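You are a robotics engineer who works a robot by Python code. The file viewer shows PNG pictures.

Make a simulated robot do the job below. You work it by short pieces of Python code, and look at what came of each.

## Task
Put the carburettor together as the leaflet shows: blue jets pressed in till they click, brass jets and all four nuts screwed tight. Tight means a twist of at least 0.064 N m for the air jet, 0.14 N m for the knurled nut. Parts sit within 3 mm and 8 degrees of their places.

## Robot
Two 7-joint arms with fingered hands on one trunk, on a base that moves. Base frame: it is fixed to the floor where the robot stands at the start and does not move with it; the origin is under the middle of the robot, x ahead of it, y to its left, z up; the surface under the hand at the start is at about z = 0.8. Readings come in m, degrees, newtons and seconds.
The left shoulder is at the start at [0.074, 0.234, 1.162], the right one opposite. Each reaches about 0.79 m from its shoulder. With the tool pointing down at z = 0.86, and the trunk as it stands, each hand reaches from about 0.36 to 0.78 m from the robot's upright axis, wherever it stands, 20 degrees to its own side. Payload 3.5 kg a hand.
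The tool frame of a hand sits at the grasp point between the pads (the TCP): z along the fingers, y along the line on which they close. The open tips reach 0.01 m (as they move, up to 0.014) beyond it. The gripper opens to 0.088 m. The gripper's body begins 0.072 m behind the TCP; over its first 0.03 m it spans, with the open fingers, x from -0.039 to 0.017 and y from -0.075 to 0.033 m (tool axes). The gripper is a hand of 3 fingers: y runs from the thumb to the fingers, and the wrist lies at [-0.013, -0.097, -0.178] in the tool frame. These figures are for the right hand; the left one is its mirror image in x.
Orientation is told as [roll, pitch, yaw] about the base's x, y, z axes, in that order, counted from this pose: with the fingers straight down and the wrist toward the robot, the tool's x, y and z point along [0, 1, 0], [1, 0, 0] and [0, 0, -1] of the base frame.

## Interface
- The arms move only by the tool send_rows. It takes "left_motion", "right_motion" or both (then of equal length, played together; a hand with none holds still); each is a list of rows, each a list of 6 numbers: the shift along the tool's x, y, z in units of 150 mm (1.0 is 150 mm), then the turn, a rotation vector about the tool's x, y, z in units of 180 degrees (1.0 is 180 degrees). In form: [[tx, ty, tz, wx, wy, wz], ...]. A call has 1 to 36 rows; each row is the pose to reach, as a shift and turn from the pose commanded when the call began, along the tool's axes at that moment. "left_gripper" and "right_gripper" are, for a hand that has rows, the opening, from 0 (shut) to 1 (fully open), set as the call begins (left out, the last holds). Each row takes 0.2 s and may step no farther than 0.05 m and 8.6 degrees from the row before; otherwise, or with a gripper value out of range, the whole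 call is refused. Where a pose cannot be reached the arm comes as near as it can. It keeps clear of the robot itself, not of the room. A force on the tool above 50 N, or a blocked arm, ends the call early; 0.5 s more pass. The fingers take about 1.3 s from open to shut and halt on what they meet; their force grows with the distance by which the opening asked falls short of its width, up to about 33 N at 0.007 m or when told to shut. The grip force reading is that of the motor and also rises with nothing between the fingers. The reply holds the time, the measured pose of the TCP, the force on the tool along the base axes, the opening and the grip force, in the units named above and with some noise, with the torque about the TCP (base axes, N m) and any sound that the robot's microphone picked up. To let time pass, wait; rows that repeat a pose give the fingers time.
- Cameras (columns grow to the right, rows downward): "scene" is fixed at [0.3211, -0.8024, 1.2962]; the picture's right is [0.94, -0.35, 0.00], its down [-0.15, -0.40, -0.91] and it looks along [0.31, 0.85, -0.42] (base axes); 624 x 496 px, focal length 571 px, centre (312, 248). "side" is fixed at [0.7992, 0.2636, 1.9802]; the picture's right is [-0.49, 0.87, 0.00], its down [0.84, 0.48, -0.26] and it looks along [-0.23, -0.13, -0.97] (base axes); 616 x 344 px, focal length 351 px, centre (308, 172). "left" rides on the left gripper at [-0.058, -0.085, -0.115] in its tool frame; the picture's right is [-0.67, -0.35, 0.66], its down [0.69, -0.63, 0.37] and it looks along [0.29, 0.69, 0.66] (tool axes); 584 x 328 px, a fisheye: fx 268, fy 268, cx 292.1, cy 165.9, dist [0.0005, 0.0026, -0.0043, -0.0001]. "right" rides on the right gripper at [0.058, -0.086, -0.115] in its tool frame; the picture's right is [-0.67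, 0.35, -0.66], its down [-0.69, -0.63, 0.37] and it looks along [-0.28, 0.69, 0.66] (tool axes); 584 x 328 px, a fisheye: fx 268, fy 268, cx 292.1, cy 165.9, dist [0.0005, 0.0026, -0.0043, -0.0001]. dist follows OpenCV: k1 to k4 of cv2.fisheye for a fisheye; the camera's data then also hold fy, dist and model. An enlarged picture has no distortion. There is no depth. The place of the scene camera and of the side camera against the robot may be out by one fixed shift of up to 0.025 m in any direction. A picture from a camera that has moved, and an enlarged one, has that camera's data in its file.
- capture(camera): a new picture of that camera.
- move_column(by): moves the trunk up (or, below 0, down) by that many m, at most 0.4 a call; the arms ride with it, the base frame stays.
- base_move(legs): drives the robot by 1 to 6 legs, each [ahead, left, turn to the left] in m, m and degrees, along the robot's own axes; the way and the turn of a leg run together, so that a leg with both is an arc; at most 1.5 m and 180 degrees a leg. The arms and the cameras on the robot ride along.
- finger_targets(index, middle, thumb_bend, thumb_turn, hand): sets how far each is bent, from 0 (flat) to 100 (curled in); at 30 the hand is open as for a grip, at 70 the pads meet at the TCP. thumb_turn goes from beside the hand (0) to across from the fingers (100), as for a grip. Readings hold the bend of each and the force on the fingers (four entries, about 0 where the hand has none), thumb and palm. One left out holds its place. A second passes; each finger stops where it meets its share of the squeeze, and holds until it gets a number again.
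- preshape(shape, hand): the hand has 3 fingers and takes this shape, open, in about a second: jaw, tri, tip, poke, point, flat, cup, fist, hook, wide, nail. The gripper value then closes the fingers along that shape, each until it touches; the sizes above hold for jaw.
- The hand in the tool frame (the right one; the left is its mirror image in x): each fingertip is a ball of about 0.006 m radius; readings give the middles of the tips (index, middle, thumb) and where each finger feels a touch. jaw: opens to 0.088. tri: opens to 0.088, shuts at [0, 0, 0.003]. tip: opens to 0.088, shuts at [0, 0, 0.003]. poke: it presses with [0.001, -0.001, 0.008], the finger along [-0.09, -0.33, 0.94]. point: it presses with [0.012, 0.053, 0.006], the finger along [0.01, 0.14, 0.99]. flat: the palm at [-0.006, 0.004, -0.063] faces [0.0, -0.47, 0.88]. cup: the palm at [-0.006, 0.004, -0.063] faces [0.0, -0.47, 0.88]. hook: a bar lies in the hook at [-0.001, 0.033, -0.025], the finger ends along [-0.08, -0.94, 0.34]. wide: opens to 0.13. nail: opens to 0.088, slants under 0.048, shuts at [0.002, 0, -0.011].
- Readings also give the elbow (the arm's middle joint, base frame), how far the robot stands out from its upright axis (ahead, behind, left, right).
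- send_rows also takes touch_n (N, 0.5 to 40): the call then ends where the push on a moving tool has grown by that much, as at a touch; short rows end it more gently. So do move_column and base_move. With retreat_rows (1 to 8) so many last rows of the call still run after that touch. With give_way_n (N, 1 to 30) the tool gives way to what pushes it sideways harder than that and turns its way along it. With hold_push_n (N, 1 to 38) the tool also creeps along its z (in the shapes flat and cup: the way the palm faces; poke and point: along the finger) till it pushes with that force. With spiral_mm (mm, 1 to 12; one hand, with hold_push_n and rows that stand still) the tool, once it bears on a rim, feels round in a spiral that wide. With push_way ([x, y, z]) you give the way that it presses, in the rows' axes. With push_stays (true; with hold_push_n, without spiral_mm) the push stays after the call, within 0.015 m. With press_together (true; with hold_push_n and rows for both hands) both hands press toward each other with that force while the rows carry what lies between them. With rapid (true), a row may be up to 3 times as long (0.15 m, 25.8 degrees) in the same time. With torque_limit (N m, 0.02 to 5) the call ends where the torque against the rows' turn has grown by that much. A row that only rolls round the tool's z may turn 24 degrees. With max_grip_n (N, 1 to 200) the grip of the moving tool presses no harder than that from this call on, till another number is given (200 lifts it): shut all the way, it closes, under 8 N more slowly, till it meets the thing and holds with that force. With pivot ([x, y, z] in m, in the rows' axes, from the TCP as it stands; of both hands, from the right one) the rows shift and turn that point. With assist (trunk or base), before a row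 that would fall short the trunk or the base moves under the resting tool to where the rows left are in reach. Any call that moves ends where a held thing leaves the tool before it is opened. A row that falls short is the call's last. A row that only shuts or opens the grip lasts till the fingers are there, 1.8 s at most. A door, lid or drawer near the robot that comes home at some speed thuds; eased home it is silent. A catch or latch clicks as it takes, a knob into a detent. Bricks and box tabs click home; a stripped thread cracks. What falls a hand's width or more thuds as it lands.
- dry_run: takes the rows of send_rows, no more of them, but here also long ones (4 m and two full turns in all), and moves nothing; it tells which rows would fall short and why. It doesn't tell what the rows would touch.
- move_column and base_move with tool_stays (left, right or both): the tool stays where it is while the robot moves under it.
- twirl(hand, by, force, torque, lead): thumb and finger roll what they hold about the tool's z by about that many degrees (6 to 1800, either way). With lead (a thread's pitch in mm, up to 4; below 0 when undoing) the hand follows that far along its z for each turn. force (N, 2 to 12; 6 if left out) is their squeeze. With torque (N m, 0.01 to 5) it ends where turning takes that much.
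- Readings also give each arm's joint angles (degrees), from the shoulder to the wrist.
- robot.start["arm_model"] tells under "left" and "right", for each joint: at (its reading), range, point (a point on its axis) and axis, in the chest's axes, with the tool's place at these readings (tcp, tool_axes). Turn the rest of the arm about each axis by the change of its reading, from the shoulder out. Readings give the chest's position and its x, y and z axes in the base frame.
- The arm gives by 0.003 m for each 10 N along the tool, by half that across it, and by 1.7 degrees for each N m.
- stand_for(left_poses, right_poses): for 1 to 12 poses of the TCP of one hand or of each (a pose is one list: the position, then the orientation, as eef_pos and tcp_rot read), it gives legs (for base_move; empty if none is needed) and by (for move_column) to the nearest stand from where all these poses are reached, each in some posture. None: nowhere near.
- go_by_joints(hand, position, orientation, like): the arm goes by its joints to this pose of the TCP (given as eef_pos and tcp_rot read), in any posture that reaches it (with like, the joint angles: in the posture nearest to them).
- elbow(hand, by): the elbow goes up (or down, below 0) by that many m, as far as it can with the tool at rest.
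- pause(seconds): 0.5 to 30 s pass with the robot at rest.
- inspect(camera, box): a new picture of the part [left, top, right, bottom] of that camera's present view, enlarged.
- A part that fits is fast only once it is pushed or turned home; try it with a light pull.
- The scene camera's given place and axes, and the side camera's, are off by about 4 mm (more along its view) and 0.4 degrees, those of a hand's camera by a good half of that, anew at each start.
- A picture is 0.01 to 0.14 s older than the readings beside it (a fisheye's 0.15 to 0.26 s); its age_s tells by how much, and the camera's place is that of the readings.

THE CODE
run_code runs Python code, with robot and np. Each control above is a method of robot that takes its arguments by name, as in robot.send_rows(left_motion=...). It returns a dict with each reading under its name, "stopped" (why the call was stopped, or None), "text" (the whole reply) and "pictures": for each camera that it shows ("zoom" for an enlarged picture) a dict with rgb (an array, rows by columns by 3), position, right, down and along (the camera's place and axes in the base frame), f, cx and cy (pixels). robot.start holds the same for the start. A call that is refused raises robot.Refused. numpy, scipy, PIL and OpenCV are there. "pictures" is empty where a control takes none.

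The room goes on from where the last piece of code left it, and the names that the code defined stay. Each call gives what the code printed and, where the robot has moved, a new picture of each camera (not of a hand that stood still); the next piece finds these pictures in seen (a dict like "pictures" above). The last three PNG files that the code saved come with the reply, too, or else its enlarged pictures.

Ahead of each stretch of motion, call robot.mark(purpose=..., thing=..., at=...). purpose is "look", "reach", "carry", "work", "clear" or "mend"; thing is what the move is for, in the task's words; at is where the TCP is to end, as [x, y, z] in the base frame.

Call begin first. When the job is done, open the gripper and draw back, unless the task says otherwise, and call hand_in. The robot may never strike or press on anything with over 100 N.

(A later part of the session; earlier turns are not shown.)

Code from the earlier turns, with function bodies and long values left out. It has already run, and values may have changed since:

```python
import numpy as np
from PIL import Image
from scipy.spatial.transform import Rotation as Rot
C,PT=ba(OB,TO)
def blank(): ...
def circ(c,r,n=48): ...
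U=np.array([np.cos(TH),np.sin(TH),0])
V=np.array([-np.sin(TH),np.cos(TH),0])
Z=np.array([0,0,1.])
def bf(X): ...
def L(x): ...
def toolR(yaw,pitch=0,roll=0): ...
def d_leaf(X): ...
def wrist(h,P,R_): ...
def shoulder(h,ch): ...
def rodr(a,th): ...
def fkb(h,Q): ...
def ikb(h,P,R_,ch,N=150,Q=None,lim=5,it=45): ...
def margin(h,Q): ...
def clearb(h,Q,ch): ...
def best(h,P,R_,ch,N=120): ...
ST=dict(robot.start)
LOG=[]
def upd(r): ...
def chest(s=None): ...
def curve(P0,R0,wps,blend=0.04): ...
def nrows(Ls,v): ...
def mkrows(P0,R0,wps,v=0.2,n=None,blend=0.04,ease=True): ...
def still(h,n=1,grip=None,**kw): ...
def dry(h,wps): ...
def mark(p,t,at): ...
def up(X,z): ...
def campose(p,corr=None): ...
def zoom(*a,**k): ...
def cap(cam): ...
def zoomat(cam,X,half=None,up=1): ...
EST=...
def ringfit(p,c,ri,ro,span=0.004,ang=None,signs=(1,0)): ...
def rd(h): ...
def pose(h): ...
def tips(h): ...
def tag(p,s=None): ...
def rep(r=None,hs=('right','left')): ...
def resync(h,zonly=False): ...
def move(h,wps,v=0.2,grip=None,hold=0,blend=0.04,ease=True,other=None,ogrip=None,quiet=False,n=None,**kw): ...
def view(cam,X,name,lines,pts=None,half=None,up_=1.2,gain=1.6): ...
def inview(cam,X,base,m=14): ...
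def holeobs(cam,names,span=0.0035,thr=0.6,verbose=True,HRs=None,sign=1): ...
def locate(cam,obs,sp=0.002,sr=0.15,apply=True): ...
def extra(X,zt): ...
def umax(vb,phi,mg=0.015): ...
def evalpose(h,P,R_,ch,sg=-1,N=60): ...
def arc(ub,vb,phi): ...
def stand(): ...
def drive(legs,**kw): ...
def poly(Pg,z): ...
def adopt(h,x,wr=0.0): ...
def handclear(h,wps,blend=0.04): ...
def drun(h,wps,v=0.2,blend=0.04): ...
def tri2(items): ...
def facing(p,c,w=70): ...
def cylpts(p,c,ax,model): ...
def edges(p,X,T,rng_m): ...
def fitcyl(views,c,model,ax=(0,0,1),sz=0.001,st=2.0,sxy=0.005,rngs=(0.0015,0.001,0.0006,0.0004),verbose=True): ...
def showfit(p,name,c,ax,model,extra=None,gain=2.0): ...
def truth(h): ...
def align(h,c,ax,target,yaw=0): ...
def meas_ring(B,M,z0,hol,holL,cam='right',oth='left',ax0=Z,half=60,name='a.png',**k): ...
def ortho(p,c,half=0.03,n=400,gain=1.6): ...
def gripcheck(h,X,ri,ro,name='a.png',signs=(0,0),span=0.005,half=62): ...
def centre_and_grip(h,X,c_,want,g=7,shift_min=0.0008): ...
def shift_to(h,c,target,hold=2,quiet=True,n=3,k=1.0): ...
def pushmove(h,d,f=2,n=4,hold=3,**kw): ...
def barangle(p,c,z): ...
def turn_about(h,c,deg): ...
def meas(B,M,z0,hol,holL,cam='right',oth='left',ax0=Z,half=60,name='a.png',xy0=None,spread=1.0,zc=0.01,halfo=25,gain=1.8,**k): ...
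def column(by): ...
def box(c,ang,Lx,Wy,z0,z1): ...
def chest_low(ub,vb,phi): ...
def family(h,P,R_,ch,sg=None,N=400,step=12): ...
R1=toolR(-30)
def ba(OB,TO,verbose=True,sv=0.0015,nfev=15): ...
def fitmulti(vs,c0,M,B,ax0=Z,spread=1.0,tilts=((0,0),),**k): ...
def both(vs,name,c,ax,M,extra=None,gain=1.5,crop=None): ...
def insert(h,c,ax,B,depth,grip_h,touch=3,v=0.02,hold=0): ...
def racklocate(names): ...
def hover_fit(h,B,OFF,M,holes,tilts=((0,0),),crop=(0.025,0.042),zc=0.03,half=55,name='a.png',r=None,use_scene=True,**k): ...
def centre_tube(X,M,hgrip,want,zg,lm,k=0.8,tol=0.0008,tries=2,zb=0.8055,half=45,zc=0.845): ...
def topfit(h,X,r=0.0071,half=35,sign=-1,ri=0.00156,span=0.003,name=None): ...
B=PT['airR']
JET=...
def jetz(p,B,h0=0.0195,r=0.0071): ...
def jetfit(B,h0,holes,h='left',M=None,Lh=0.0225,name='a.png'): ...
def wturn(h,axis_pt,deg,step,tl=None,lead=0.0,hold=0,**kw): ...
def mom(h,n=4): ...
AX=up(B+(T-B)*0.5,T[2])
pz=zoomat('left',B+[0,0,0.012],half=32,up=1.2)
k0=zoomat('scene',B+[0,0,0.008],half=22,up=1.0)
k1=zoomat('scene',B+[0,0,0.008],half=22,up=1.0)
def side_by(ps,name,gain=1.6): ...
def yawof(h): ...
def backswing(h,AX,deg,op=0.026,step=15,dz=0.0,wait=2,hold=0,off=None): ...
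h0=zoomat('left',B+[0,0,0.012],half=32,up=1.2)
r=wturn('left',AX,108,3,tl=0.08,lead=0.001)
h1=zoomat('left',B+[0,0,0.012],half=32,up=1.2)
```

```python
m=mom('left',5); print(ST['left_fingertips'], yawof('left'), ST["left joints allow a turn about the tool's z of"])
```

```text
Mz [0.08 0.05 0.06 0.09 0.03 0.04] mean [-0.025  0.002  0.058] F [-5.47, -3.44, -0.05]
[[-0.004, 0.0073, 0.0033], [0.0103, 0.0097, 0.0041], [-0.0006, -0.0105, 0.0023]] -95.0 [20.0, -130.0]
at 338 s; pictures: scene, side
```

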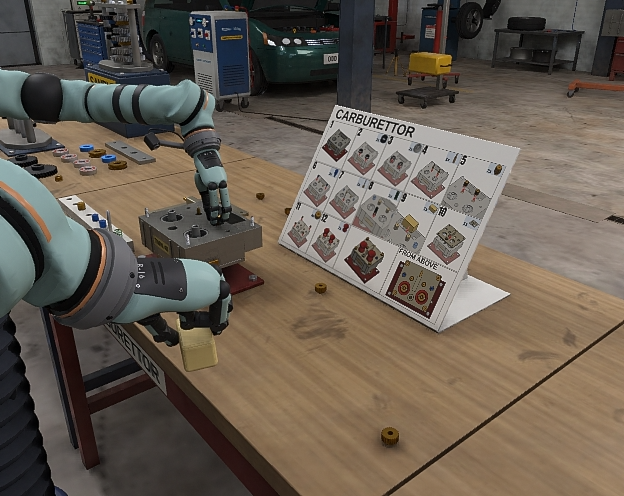

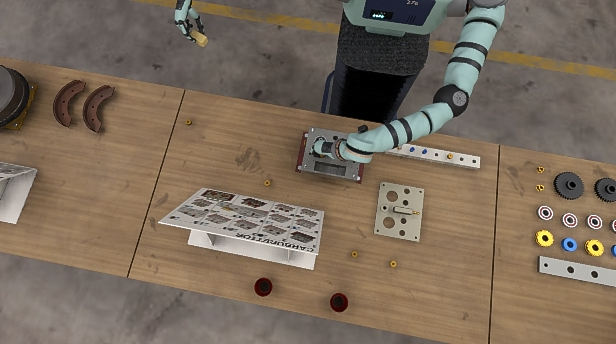

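```python
r=backswing('left',AX,80,hold=2); rep(r,('left',))
T=jetfit(B,0.0160,['blueR','pump','boreR','blueL'])
k0=zoomat('scene',B+[0,0,0.008],half=22,up=1.0)
r=still('left',5,grip=0,max_grip_n=17)
h0=zoomat('left',B+[0,0,0.012],half=32,up=1.2)
r=wturn('left',AX,72,2,tl=0.09,lead=0.001)
m=mom('left',3)
h1=zoomat('left',B+[0,0,0.012],half=32,up=1.2); side_by([h0,h1],'b.png')
```

```text
> left_mean force: [0.06, 0.15, 0.34]
  > right_touch: [[0.001, 0.0125, 0.0037], -, [0.0003, -0.0151, 0.0032]]
  > stops so far: 1
L t=341.9 est [ 0.4957 -0.0424  0.9136] rd-est [ 0.7  2.1 -0.7] [-0.   0.1 -0.1] F [0.3, -0.5, -0.6] M [0.01, 0.02, -0.01] open 0.027 gf 0.2 ff [0.0, 0.0, 0.0, 0.0, 0.0, 0.0] q [ 95  12 -81  77  75 -83 101] elz 1.13
['blueR', 'boreR']
  locate left dpos(bench) [0.23 1.11 0.68] drot [0.01 0.   0.04] res mm 0.06
  score 216 top-hole [ 0.25  0.34 16.01] top in tool [ 1.1  0.3 -3.3]
  > left_mean force: [-0.74, -0.35, 0.28]
  > left_touch: [[-0.0032, 0.0077, 0.0028], [0.007, 0.0045, 0.0032], [0.0004, -0.0078, 0.0018]]
  > right_touch: [[0.0008, 0.0132, 0.003], -, [0.0005, -0.0152, 0.0025]]
  > stops so far: 1
L t=344.4 est [ 0.4957 -0.0424  0.9136] rd-est [ 0.3  1.7 -0.8] [-0.   0.1 -0.2] F [-0.9, -0.1, 0.1] M [0.0, 0.01, -0.03] open 0.0076 gf 15.0 ff [8.4, 5.2, 0.1, 0.0, 12.9, 0.0] q [ 95  12 -81  77  75 -83 101] elz 1.13
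STOPPED: stopped in row 15 (left hand): the torque grew by the amount asked; the commanded pose is now the measured one
  > left_touch: [[-0.005, 0.0058, 0.003], [0.0065, 0.0046, 0.0058], [-0.0017, -0.0071, 0.0021]]
  > right_touch: [[0.0002, 0.013, 0.0035], -, [-0.0001, -0.0151, 0.0037]]
  > stops so far: 1
  > stopped in row 15 (left hand): the torque grew by the amount asked; the commanded pose is now the measured one
L t=348.5 est [ 0.4949 -0.042   0.9135] rd-est [ 1.7  1.8 -1.3] [ 0.3 -0.2 -0.2] F [-2.2, 0.0, 0.0] M [0.04, -0.01, 0.15] open 0.0077 gf 16.5 ff [8.6, 10.0, 0.0, 0.1, 18.3, 0.0] q [ 92  17 -79  78  76 -65  66] elz 1.13
  turned 25.2
  Mz [0.15 0.1  0.1  0.13] mean [ 0.04  -0.038  0.12 ] F [-2.81, -0.37, -0.24]
at 350 s; pictures: scene, left, side, a.png, b.png
```

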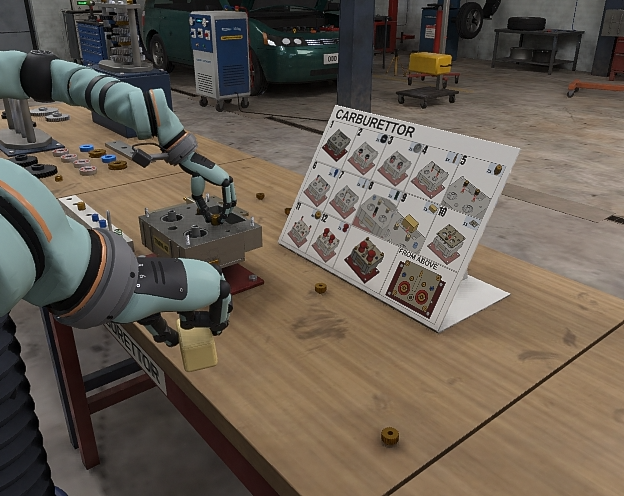

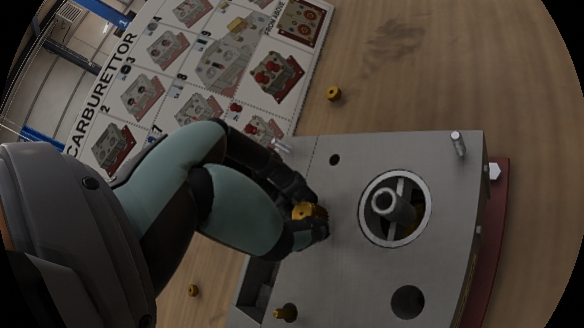

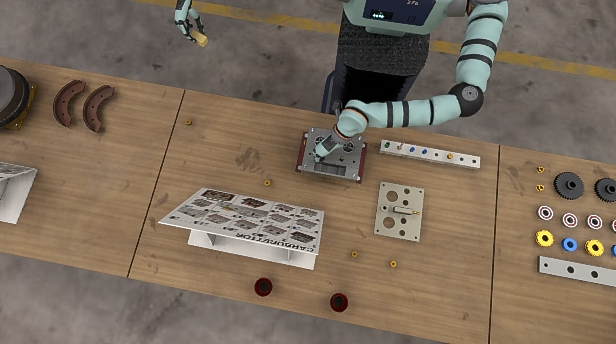

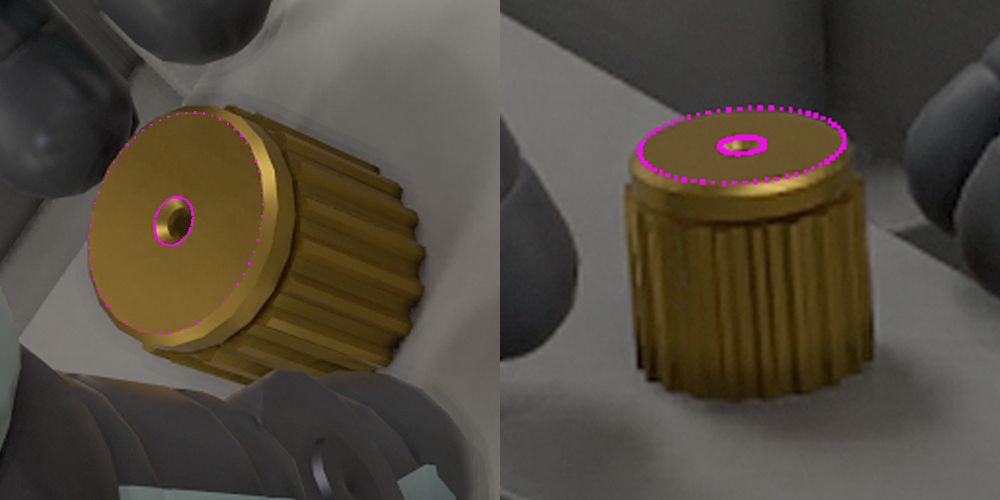

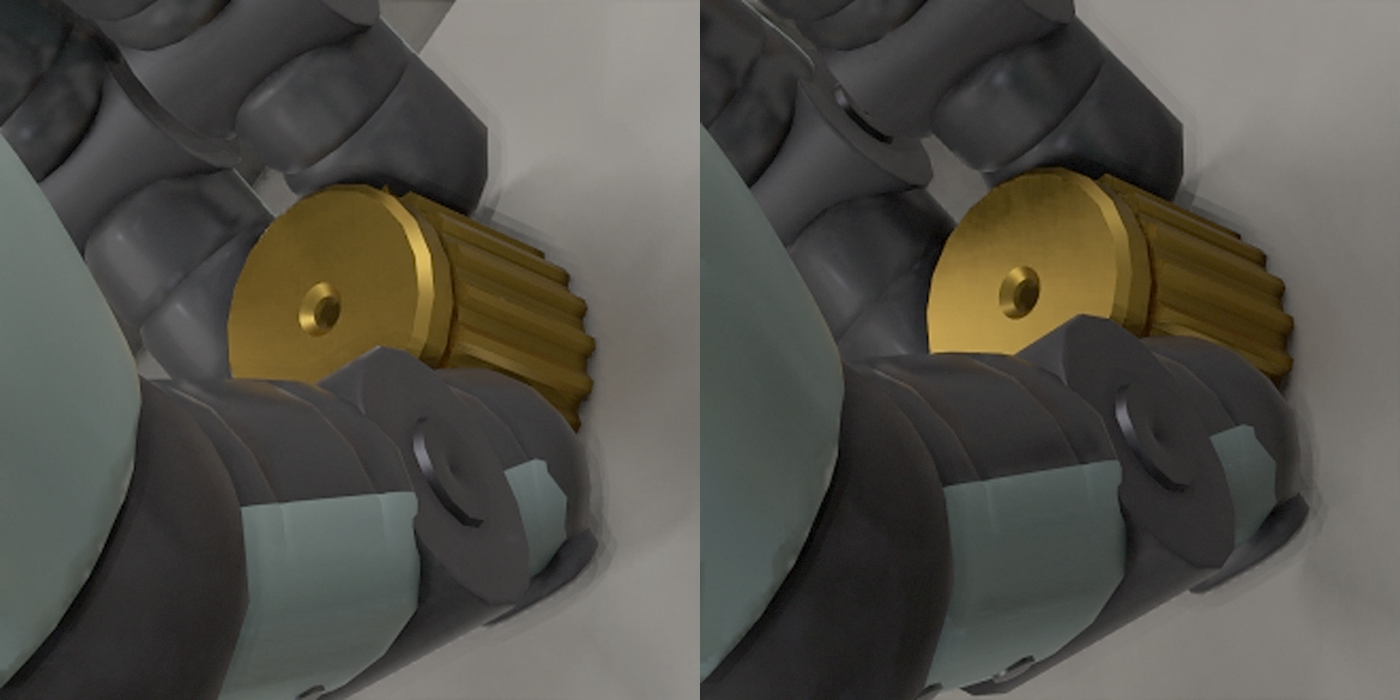

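```python
print([k for k in ST if 'sound' in k or 'heard' in k], [l.get('sound') for l in LOG[-12:]])
mark('clear','brass air jet',up(pose('left')[0],0.96))
r=still('left',1,grip=0.03)
P,R_=pose('left'); X=PT['air2']; H=up(X,0.866)
wps=[(up(P,0.965),R_,0.03),(up(X,0.95),R1,0.05),(H,R1)]
mark('reach','brass air jet',up(X,0.8375))
r=move('left',wps,v=0.25)
r=upd(robot.preshape(shape='tip',hand='left')); rep(r,('left',))
x=racklocate(['air2','blue1','blue2'])
c_=topfit('left',X+[0,0,0.0005],half=45,name='a.png')
```

```text
[] [None, None, None, None, None, None, None, None, None, None, None, None]
  > left_mean force: [-0.78, 0.05, 0.11]
  > right_touch: [[0.0001, 0.0134, 0.0027], -, [-0.0004, -0.0155, 0.0021]]
  > stops so far: 1
L t=351.4 est [ 0.4949 -0.042   0.9135] rd-est [ 1.7  1.9 -1.8] [ 0.3 -0.1 -0.4] F [0.0, -0.1, 0.8] M [-0.03, 0.03, -0.02] open 0.0288 gf 0.1 ff [0.1, 0.0, 0.0, 0.0, 0.0, 0.0] q [ 92  17 -79  78  76 -65  66] elz 1.12
!! far from aim
  > right_touch: [[0.0003, 0.0127, 0.004], -, [-0.002, -0.0155, 0.0036]]
  > stops so far: 1
L t=354.9 est [0.4029 0.3876 0.8635] rd-est [0. 0. 0.] [0. 0. 0.] F [0.6, 0.0, -0.6] M [0.0, -0.02, 0.0] open 0.0288 gf 0.0 ff [0.1, 0.1, 0.1, 0.1, 0.1, 0.0] q [ 59  91 -76 125  65 -35  45] elz 1.17
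  > right_touch: [[-0.0002, 0.0129, 0.0032], -, [-0.0002, -0.0154, 0.0026]]
  > stops so far: 1
L t=355.8 est [0.4029 0.3876 0.8635] rd-est [-0.1  0.   0.1] [ 0.1 -0.   0. ] F [-0.3, 0.4, 0.2] M [-0.01, 0.01, 0.0] open 0.081 gf 0.1 ff [0.1, 0.0, 0.1, 0.0, 0.0, 0.1] q [ 59  91 -76 125  65 -35  45] elz 1.17
    air2 score 0.87 d [-1.39  2.18] res 0.1
    blue1 score 0.94 d [-0.95  3.45] res 0.07
    blue2 score 0.94 d [-1.12  3.27] res 0.11
  locate left dpos(bench) [ 0.18 -2.31  1.65] drot [0.04 0.07 0.07] res mm 0.12
  top [0.396  0.3836 0.8419] score 1.46 res 0.06 in tool [-5.  -5.3 23.3]
at 356 s; pictures: scene, left, side, a.png
```

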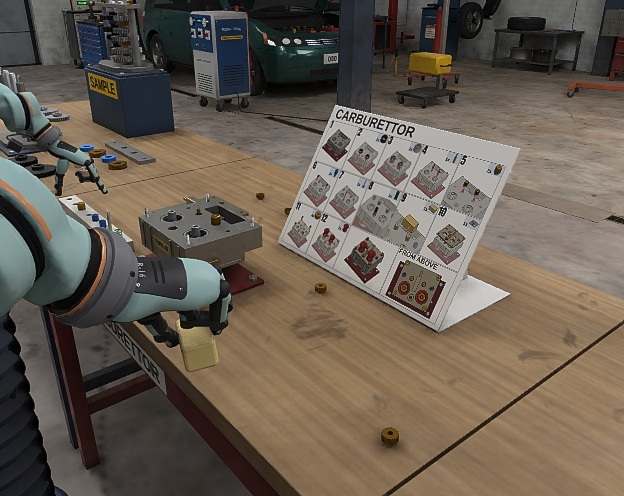

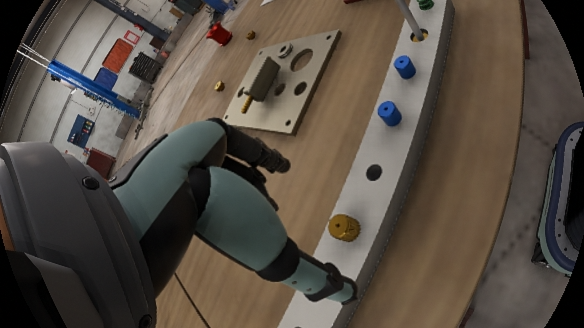

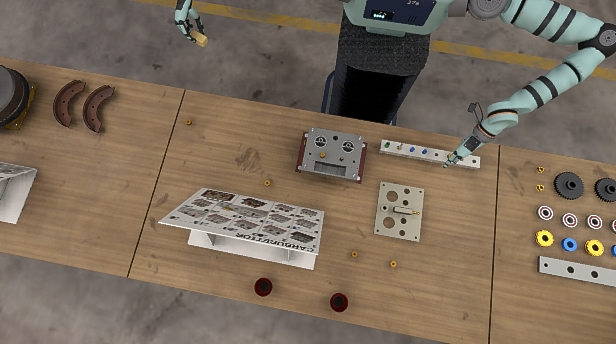

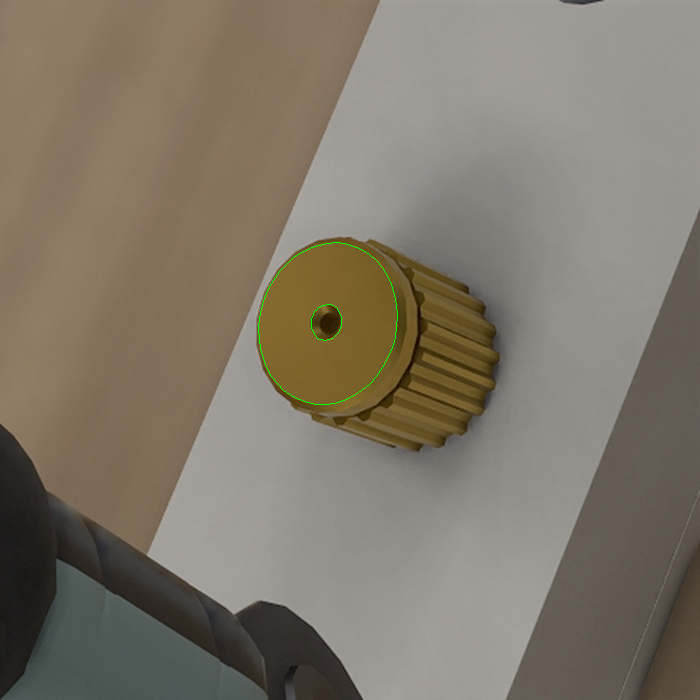

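```python
XJ=c_.copy(); P=truth('left'); EST['left']=(P,pose('left')[1])
G=up(XJ,0.8378)-R1@np.array([0,0,0])
r=move('left',[(up(G,0.853),R1,0.005),(G,R1)],v=0.045,grip=0.032,hold=2)
x=racklocate(['air2','blue1','blue2'])
c_=topfit('left',XJ,half=50,name='a.png'); print(ST['left_fingertips'])
```

```text
> left_mean force: [0.18, 0.46, 0.26]
  > right_touch: [[-0.0006, 0.0127, 0.0042], -, [-0.0001, -0.0152, 0.0026]]
  > stops so far: 1
L t=360.0 est [0.396  0.3836 0.8378] rd-est [ 0.1  1.5 -2.4] [ 0.1  0.3 -0. ] F [0.4, -0.6, 0.6] M [0.0, 0.0, -0.04] open 0.0295 gf 0.1 ff [0.0, 0.0, 0.0, 0.0, 0.0, 0.0] q [ 55  88 -75 124  57 -35  50] elz 1.15
    air2 score 0.73 d [-0.1   1.07] res 0.13
    blue1 score 0.97 d [ 0.54 -0.48] res 0.06
    blue2 score 0.93 d [0.24 0.26] res 0.09
  locate left dpos(bench) [ 0.96 -1.   -1.07] drot [0.05 0.1  0.09] res mm 0.08
  top [0.3933 0.3831 0.8419] score 0.53 res 0.23 in tool [-1.4 -3.5 -5.1]
[[0.0, 0.0215, 0.0042], [0.0067, -0.0026, -0.0396], [-0.0004, -0.0222, 0.0022]]
at 360 s; pictures: scene, left, side, a.png
```

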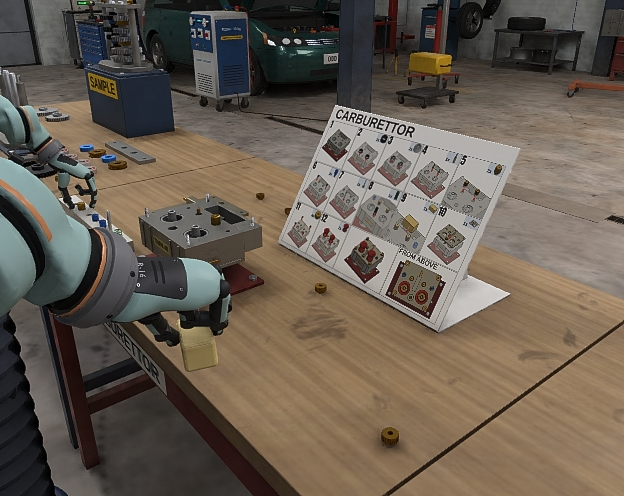

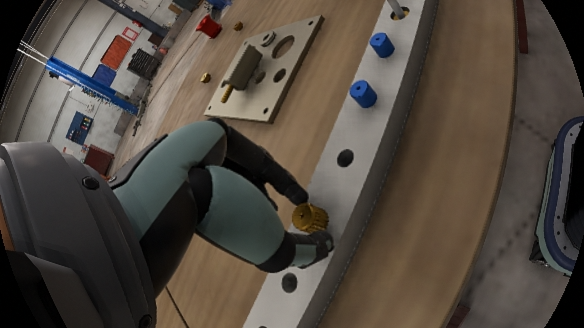

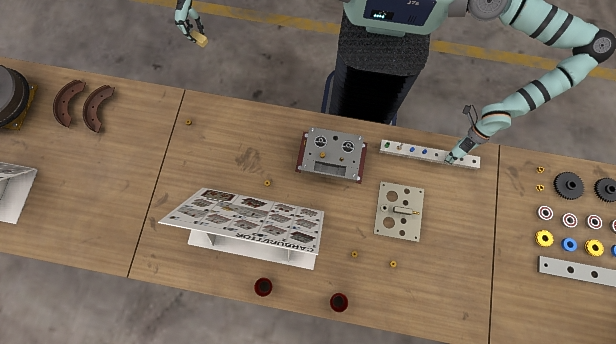

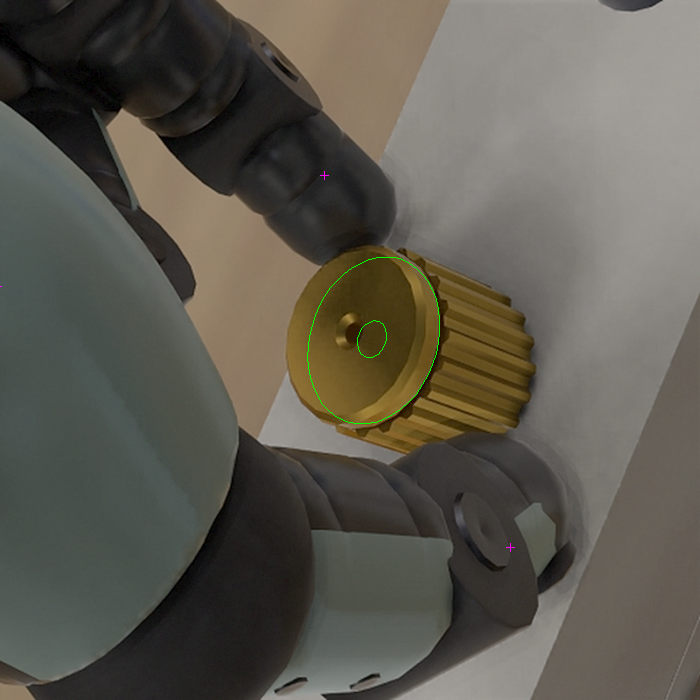

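```python
P=truth('left'); EST['left']=(P,R1); print((XJ-P)@R1*1000)
G=up(XJ,0.8378); G=P+(G-P)*0.6
r=move('left',[(G,R1)],n=2,grip=0,hold=6,max_grip_n=8)
x=racklocate(['air2','blue1','blue2']); P=truth('left'); EST['left']=(P,R1); JOFF=(XJ-P)@R1; print(JOFF*1000)
B=PT['airL']; Hh=up(B,0.943)-R1@(JOFF*[1,1,0])
if ST['left_opening']>0.005 and ST['left_gripper_force']>6:
    mark('carry','brass air jet',up(Hh,0.918))
    r=move('left',[(up(P,0.853),R1)],v=0.04,quiet=True)
    print(ST['left_opening'],ST['left_finger forces'],r['stopped'])
    if ST['left_opening']>0.005 and not r['stopped']:
        wps=[(up(P,0.95),R1,0.05),(up(Hh,0.972),R1,0.02),(Hh,R1)]
        r=move('left',wps,v=0.2,hold=2)
        JB=JOFF+[0,0,0.0225]
        c,ax,vs=hover_fit('left',B,JB,JET,['blueR','pump','boreR','boreL'],tilts=((0,0),(0,3),(0,-3)),crop=(0.004,0.026),zc=0.025,half=45,r=0.00662,spread=1.5)
```

```text
[ 0.3907 -1.3331 -5.1299]
  > left_mean force: [2.42, -0.55, 0.02]
  > left_touch: [[-0.0011, 0.006, 0.004], -, [-0.0004, -0.0086, 0.003]]
  > right_touch: [[0.0014, 0.0122, 0.0038], -, [-0.0007, -0.0157, 0.0025]]
  > stops so far: 1
L t=362.8 est [0.3964 0.3832 0.8374] rd-est [-0.6  2.7 -1. ] [ 0.   0.2 -0. ] F [2.6, -0.4, -0.4] M [0.01, -0.05, 0.01] open 0.0102 gf 7.7 ff [8.6, 0.1, 0.0, 0.0, 6.1, 0.0] q [ 55  89 -75 124  57 -35  50] elz 1.16
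    air2 score 0.7 d [-0.33  0.95] res 0.12
    blue1 score 0.96 d [0.78 0.05] res 0.05
    blue2 score 0.94 d [0.52 0.28] res 0.08
  locate left dpos(bench) [ 0.61 -0.88 -0.55] drot [0.05 0.1  0.27] res mm 0.13
[ 0.6135 -1.5067 -5.0422]
0.0099 [7.8, 0.1, 0.0, 0.0, 7.8, 0.0] None
  > left_mean force: [0.3, -0.09, -0.01]
  > left_touch: [[-0.0012, 0.006, 0.004], -, [-0.0013, -0.0106, 0.0014]]
  > right_touch: [[-0.0007, 0.0134, 0.0031], -, [0.0008, -0.0153, 0.0031]]
  > stops so far: 1
L t=367.5 est [0.4973 0.0199 0.943 ] rd-est [-1.   1.7  0.5] [-0.1  0.1  0.1] F [0.4, -0.3, -0.1] M [0.01, 0.0, 0.01] open 0.0098 gf 7.9 ff [7.6, 0.0, 0.0, 0.0, 7.5, 0.0] q [ 93  28 -77  92  78 -75  82] elz 1.15
   holes ['blueR', 'pump', 'boreR', 'boreL']
  locate left dpos(bench) [-1.59  0.97  0.95] drot [-0.01  0.01  0.02] res mm 0.14
   score 282 part-hole mm [-2.29  0.75 24.71] tilt [ 1.  -0.5]
   score 281 part-hole mm [-2.32  0.84 24.71] tilt [ 1.1 -0.7]
   score 281 part-hole mm [-2.32  0.9  24.7 ] tilt [ 1.1 -0.9]
at 368 s; pictures: scene, left, side, a.png
```

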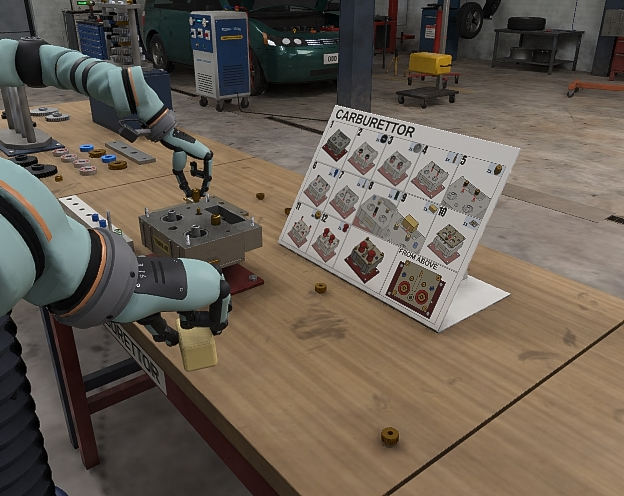

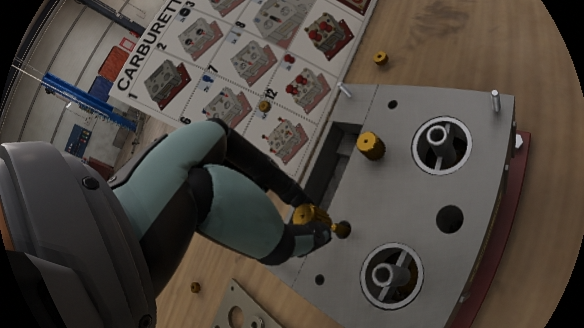

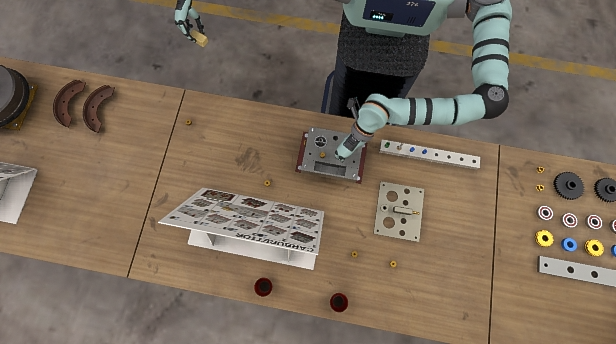

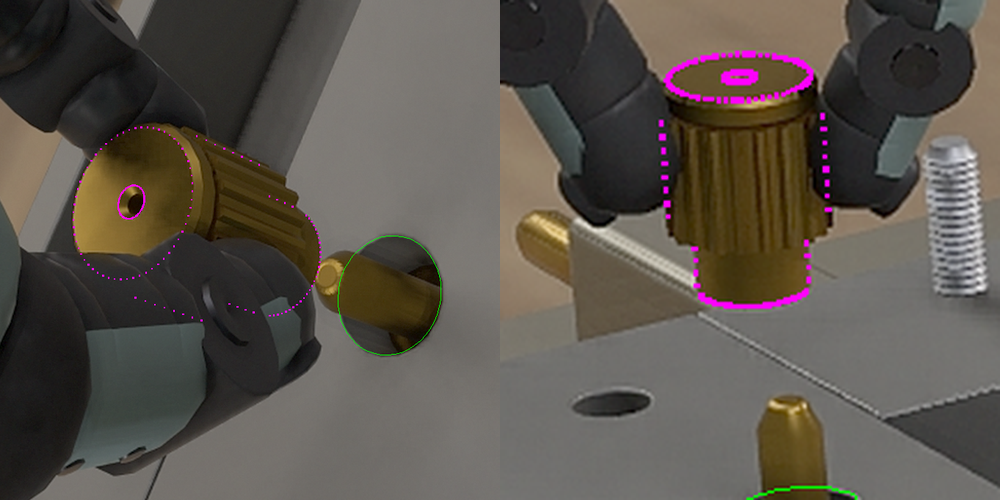

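```python
JB=(c-truth('left'))@R1; print(JB*1000)
r=shift_to('left',c,B+[0,0,0.0142],n=4)
c,ax,vs=hover_fit('left',B,JB,JET,['blueR','pump','boreR','boreL'],crop=(0.004,0.024),zc=0.02,half=45,r=0.00662)
if np.linalg.norm((c-B)[:2])<0.0011:
    P=truth('left'); EST['left']=(P,R1); d=(B-c)*[0.7,0.7,0]; gap=c[2]-B[2]
    r=move('left',[(P+d+[0,0,-0.003],R1,0.001),(P+d+[0,0,-gap-0.005],R1)],v=0.012,touch_n=2.5)
    print(r['stopped'],bf(ST['left_contact_force']))
    p=view('scene',B+[0,0,0.012],'b.png',[circ(B,0.00662),circ(B+[0,0,0.0197],0.0071)],half=30)
```

```text
[ 0.074  -1.9976 17.7493]
   holes ['blueR', 'pump', 'boreR', 'boreL']
  locate left dpos(bench) [-0.45 -0.01  0.13] drot [-0.02  0.01  0.03] res mm 0.14
   score 253 part-hole mm [-0.58  0.2  14.14] tilt [ 1.6 -0.9]
   score 248 part-hole mm [-0.7   0.23 14.16] tilt [ 1.8 -1. ]
   score 223 part-hole mm [-0.69 -0.16 14.39] tilt [-0.1 -1.8]
STOPPED: stopped in row 10 (left hand): the force on the tool changed by as much as was asked; the commanded pose now lies on the row's line, as far along as the tool got
  > left_touch: [[-0.0018, 0.0056, 0.0048], -, [-0.001, -0.0085, 0.0022]]
  > right_touch: [[0.0003, 0.0133, 0.0033], -, [-0.0006, -0.0151, 0.0031]]
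  > stops so far: 1
  > stopped in row 10 (left hand): the force on the tool changed by as much as was asked; the commanded pose now lies on the row's line, as far along as the tool got
L t=371.4 est [0.498  0.0199 0.9154] rd-est [-0.1  1.4  0. ] [-0.1  0.   0.1] F [2.5, -1.3, -0.8] M [0.01, -0.08, 0.03] open 0.0096 gf 7.7 ff [8.9, 0.0, 0.0, 0.0, 6.6, 0.0] q [ 90  27 -78  91  73 -73  82] elz 1.13
stopped in row 10 (left hand): the force on the tool changed by as much as was asked; the commanded pose now lies on the row's line, as far along as the tool got [ 1.9396 -2.044  -0.8   ]
at 371 s; pictures: scene, left, side, a.png, b.png
```

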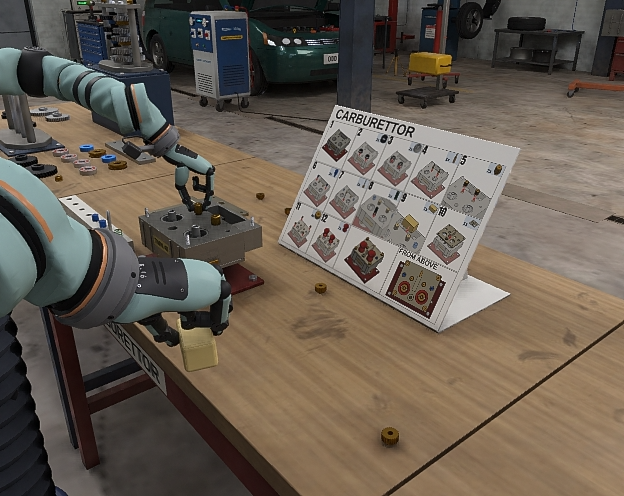

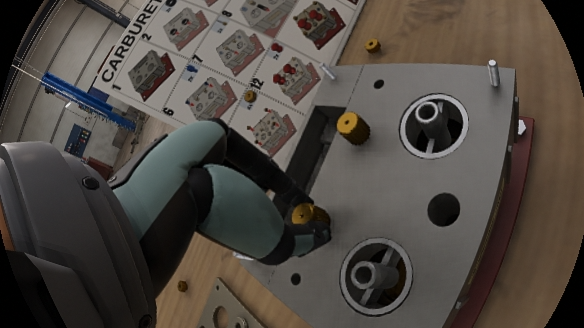

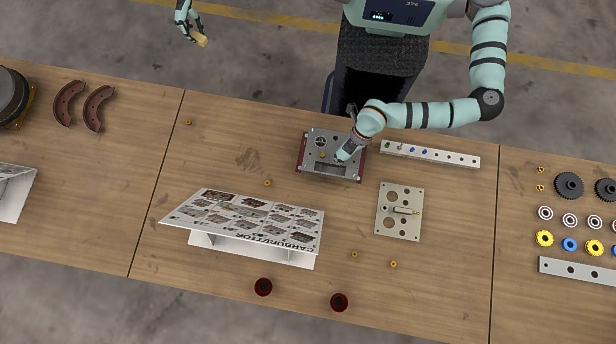

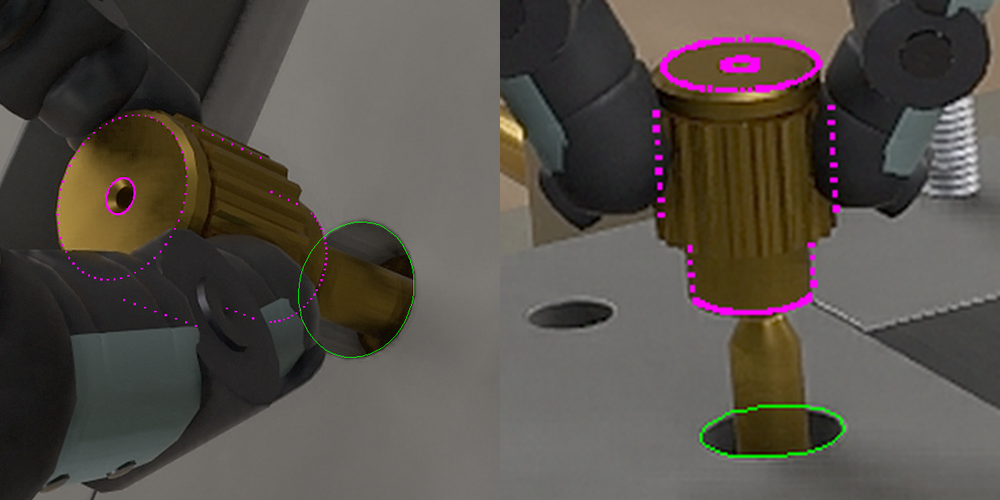

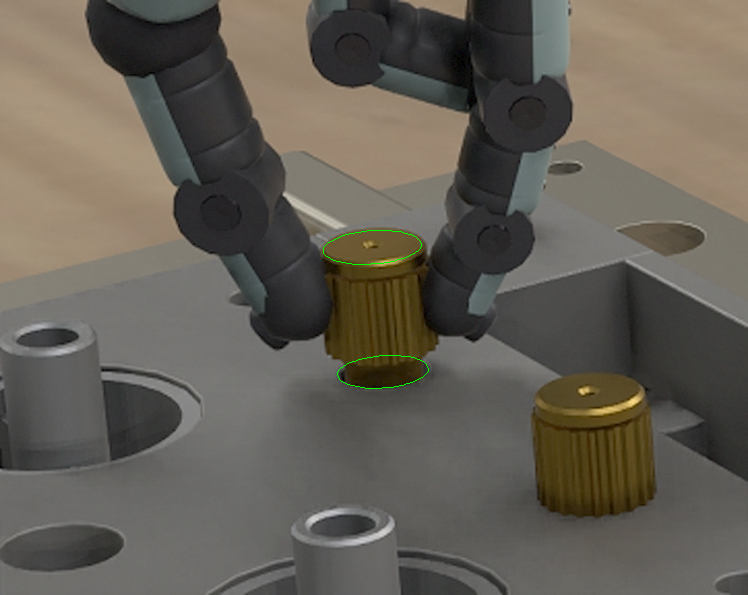

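```python
mark('work','brass air jet',pose('left')[0]+[0,0,-0.003])
z0=ST['left_eef_pos'][2]
def info(r): print({k:r[k] for k in r if k not in ('text','pictures') and not k.startswith(('left','right','chest','arm','trunk','robot','stands','stops so'))})
r=upd(robot.twirl(hand='left',by=880,force=7,lead=0.8)); rep(r,('left',)); info(r)
resync('left',zonly=np.linalg.norm(rd('left')[0]-pose('left')[0])<0.005)
T=jetfit(B,0.0175,['blueR','pump','boreR','boreL'])
```

```text
> right_touch: [[-0.0002, 0.0117, 0.0034], -, [-0.0007, -0.0163, 0.0037]]
  > stops so far: 1
  > fingers rolled: 880.0
  > strokes: 28
L t=426.8 est [0.498  0.0199 0.9154] rd-est [ 0.2  1.7 -2.1] [-0.1  0.1  0.1] F [0.8, 0.0, 0.1] M [0.02, -0.02, 0.0] open 0.0162 gf 0.1 ff [0.1, 0.0, 0.0, 0.0, 0.1, 0.0] q [ 90  27 -78  91  73 -73  81] elz 1.13
{'stopped': None, 'time': 426.8, 'fingers rolled': 880.0, 'strokes': 28}
['blueR', 'pump', 'boreR', 'boreL']
  locate left dpos(bench) [-1.05  1.02  2.11] drot [-0.    0.03  0.03] res mm 0.19
  score 223 top-hole [ 0.13  0.22 16.71] top in tool [ 0.1 -0.6 -2.8]
at 427 s; pictures: scene, left, side, a.png
```

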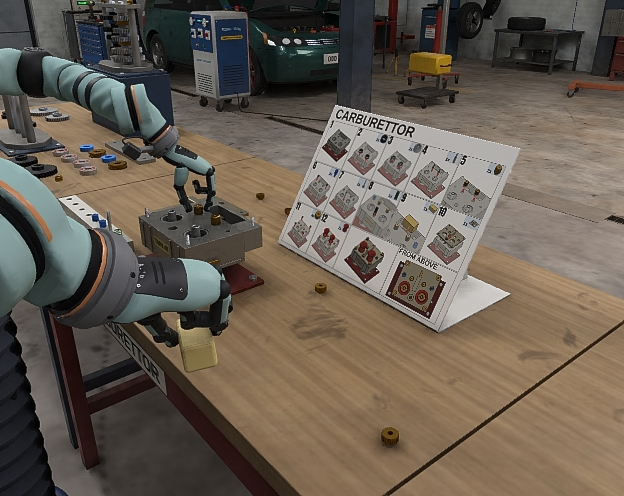

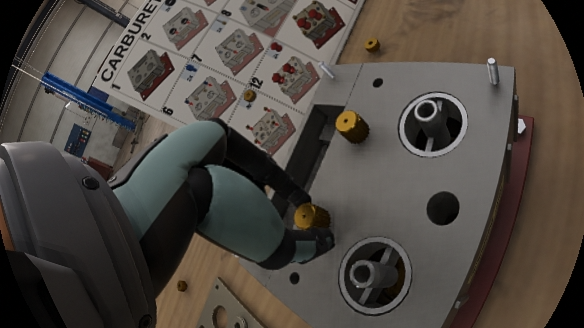

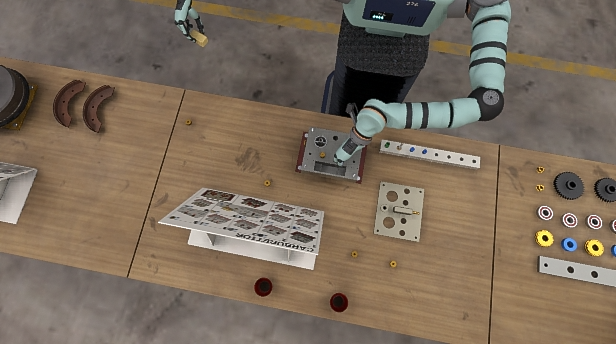

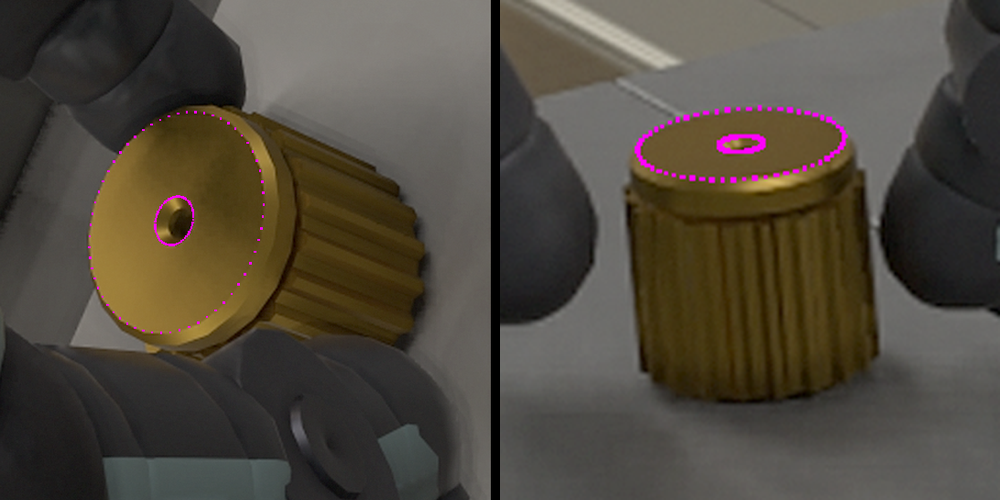

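```python
EST['left']=(truth('left'),R1)
r=upd(robot.twirl(hand='left',by=160,force=7,lead=0.8)); rep(r,('left',)); info(r)
if np.linalg.norm(rd('left')[0]-pose('left')[0])>0.006: resync('left')
T=jetfit(B,0.0162,['blueR','pump','boreR','boreL'])
```

```text
> left_mean force: [0.43, 0.22, 0.15]
  > right_touch: [[-0.0002, 0.0134, 0.0035], -, [-0.0007, -0.0155, 0.0028]]
  > stops so far: 1
  > fingers rolled: 162.0
  > strokes: 7
L t=443.9 est [0.4969 0.021  0.9154] rd-est [-1.2  1.  -1.9] [-0.1  0.1  0.1] F [-0.7, -0.4, -0.3] M [-0.03, -0.01, 0.01] open 0.0228 gf 0.1 ff [0.1, 0.0, 0.0, 0.1, 0.0, 0.0] q [ 90  27 -78  91  73 -73  82] elz 1.13
{'stopped': None, 'time': 443.9, 'fingers rolled': 162.0, 'strokes': 7}
['blueR', 'pump', 'boreR', 'boreL']
  locate left dpos(bench) [-0.74  0.54 -0.34] drot [-0.02  0.01  0.01] res mm 0.1
  score 211 top-hole [ 0.01  0.07 16.2 ] top in tool [-0.2  0.3 -2.6]
at 444 s; pictures: scene, left, side, a.png
```

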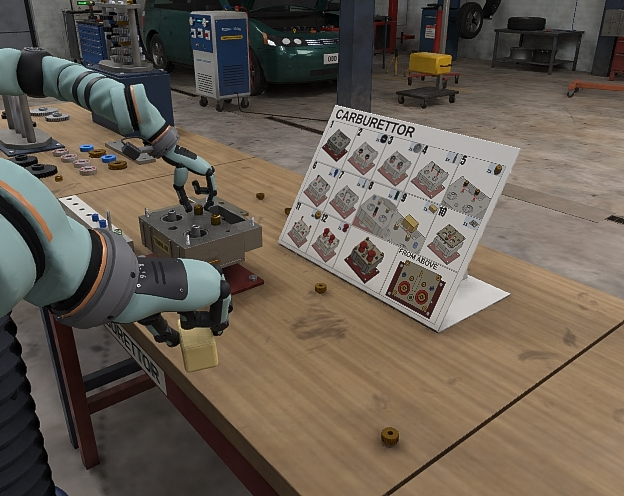

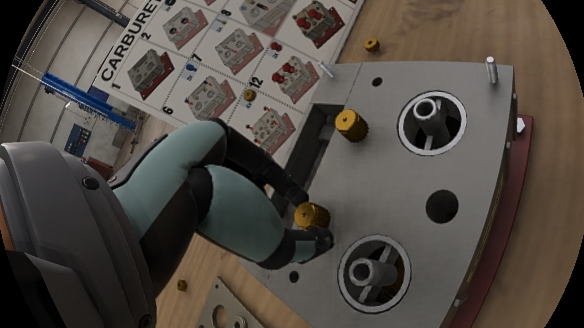

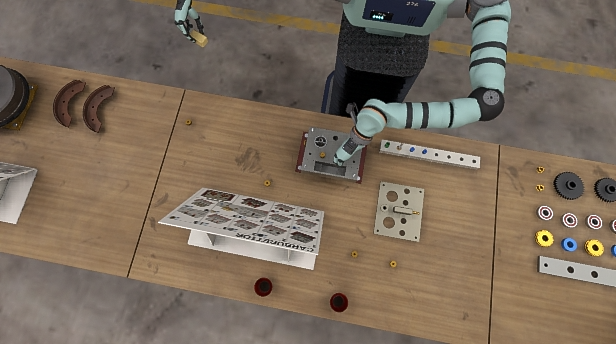

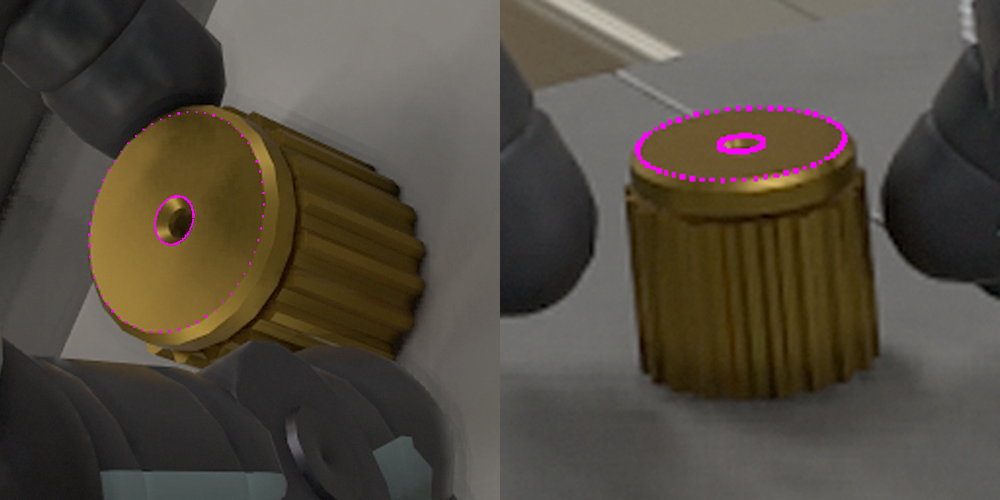

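```python
P=truth('left'); EST['left']=(P,R1); R4=toolR(5); AX=up(B+(T-B)*0.5,T[2])
G=up(AX,T[2]-0.0043)-R4@np.array([0.0016,0,0])
mark('reach','brass air jet',G)
r=move('left',[(up(P,0.925),R1,0.006),(up(G,0.935),R4)],v=0.06,quiet=True)
r=upd(robot.preshape(shape='jaw',hand='left'))
o=holeobs('left',['blueR','pump','boreR','boreL','blueL'],span=0.005,verbose=False); print(list(o)); x=locate('left',o,sr=0.08)
P=truth('left'); EST['left']=(P,R4)
r=move('left',[(up(P+(G-P)*0.7,0.928),R4,0.002),(up(P+(G-P)*0.7,G[2]),R4)],n=6,grip=0.028,hold=2)
T=jetfit(B,0.0162,['blueR','pump','boreR','boreL','blueL'])
```

```text
['blueR', 'pump', 'boreR', 'boreL']
  locate left dpos(bench) [-0.26 -0.94 -0.17] drot [-0.    0.05  0.31] res mm 0.12
  > left_mean force: [-0.19, 0.08, 0.47]
  > right_touch: [[-0.0001, 0.013, 0.0028], -, [0.0002, -0.0152, 0.0022]]
  > stops so far: 1
L t=451.4 est [0.4964 0.0193 0.9134] rd-est [ 0.9  2.7 -2.7] [ 0.   0.4 -0.3] F [-0.2, 0.3, 0.7] M [0.0, 0.0, 0.02] open 0.0272 gf 0.0 ff [0.0, 0.0, 0.0, 0.0, 0.1, 0.1] q [ 96  18 -84  85  82 -98 126] elz 1.15
['blueR', 'pump', 'boreR', 'boreL']
  locate left dpos(bench) [ 0.33  1.39 -0.54] drot [0.01 0.06 0.29] res mm 0.17
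  score 206 top-hole [ 0.14  0.53 16.03] top in tool [ 1.  -0.2 -4.7]
at 451 s; pictures: scene, left, side, a.png
```

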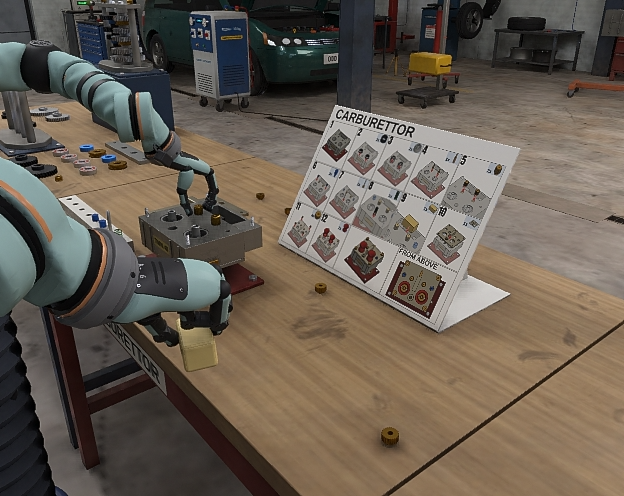

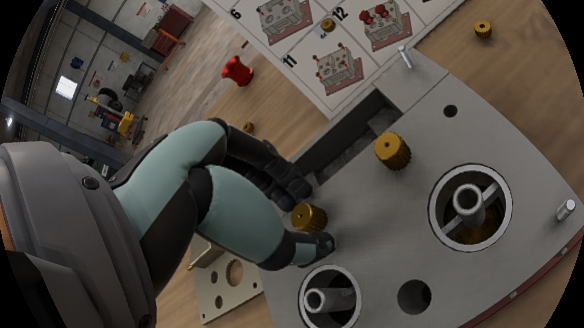

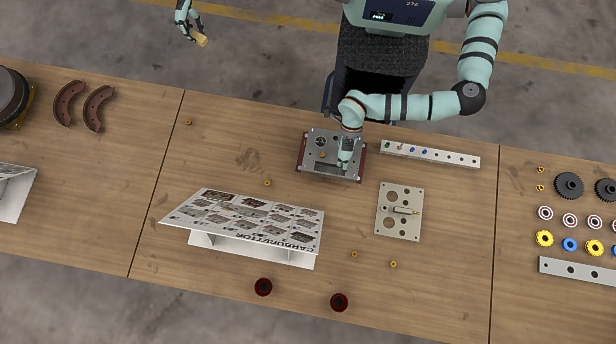

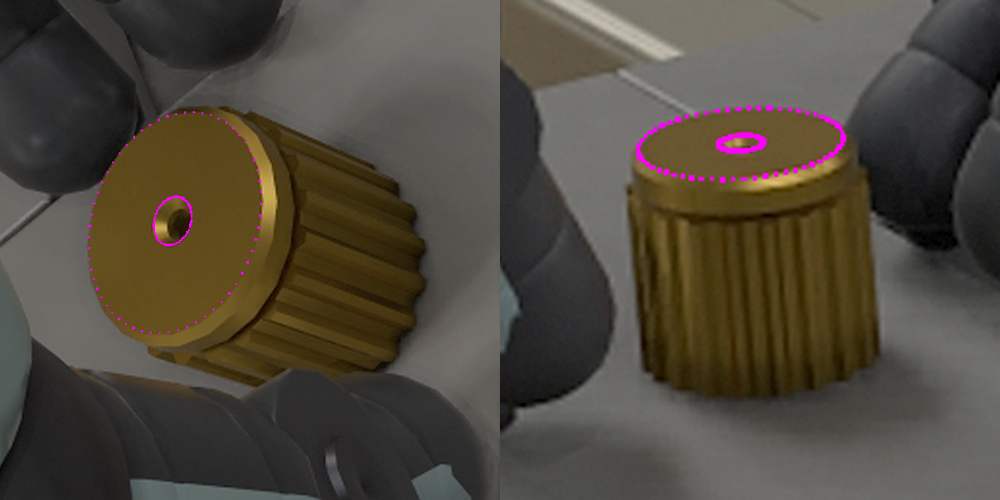

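```python
EST['left']=(truth('left'),R4)
mark('work','brass air jet',pose('left')[0])
r=still('left',5,grip=0,max_grip_n=17)
r=wturn('left',AX,90,2.5,tl=0.08,lead=0.001); info(r)
m=mom('left',3); blank()
```

```text
> left_mean force: [1.18, -0.18, 0.29]
  > left_touch: [[-0.003, 0.0059, 0.0041], [0.0066, 0.0043, 0.0035], [-0.0013, -0.0085, 0.0014]]
  > right_touch: [[-0.0002, 0.0132, 0.0022], -, [-0.0007, -0.0153, 0.0021]]
  > stops so far: 1
L t=453.5 est [0.4967 0.0207 0.9129] rd-est [ 0.5  0.8 -2.6] [ 0.1  0.4 -0.3] F [-1.1, 0.9, 0.6] M [0.01, -0.02, 0.03] open 0.0071 gf 16.9 ff [9.6, 6.5, 0.0, 0.0, 13.6, 0.0] q [ 96  18 -84  85  82 -98 126] elz 1.15
  > left_touch: [-, [0.0089, 0.0005, 0.0048], -]
  > right_touch: [[0.0007, 0.0133, 0.0036], -, [0.0003, -0.0151, 0.0022]]
  > stops so far: 1
L t=461.1 est [0.4959 0.0208 0.9126] rd-est [-3.1 -5.5 -0.2] [ 0.  -0.1 -0.1] F [0.3, -12.7, 0.5] M [-0.05, 0.0, 0.02] open 0.0004 gf 16.9 ff [0.1, 7.2, 0.1, 0.0, 0.1, 0.0] q [ 84  25 -68  74 112 -65  -9] elz 1.1
  turned 90
{'stopped': None, 'time': 461.1}
  Mz [ 0.02 -0.01 -0.05 -0.04] mean [-0.042  0.    -0.02 ] F [2.35, -11.95, 0.19]
at 463 s; pictures: scene, left, side, z.png
```

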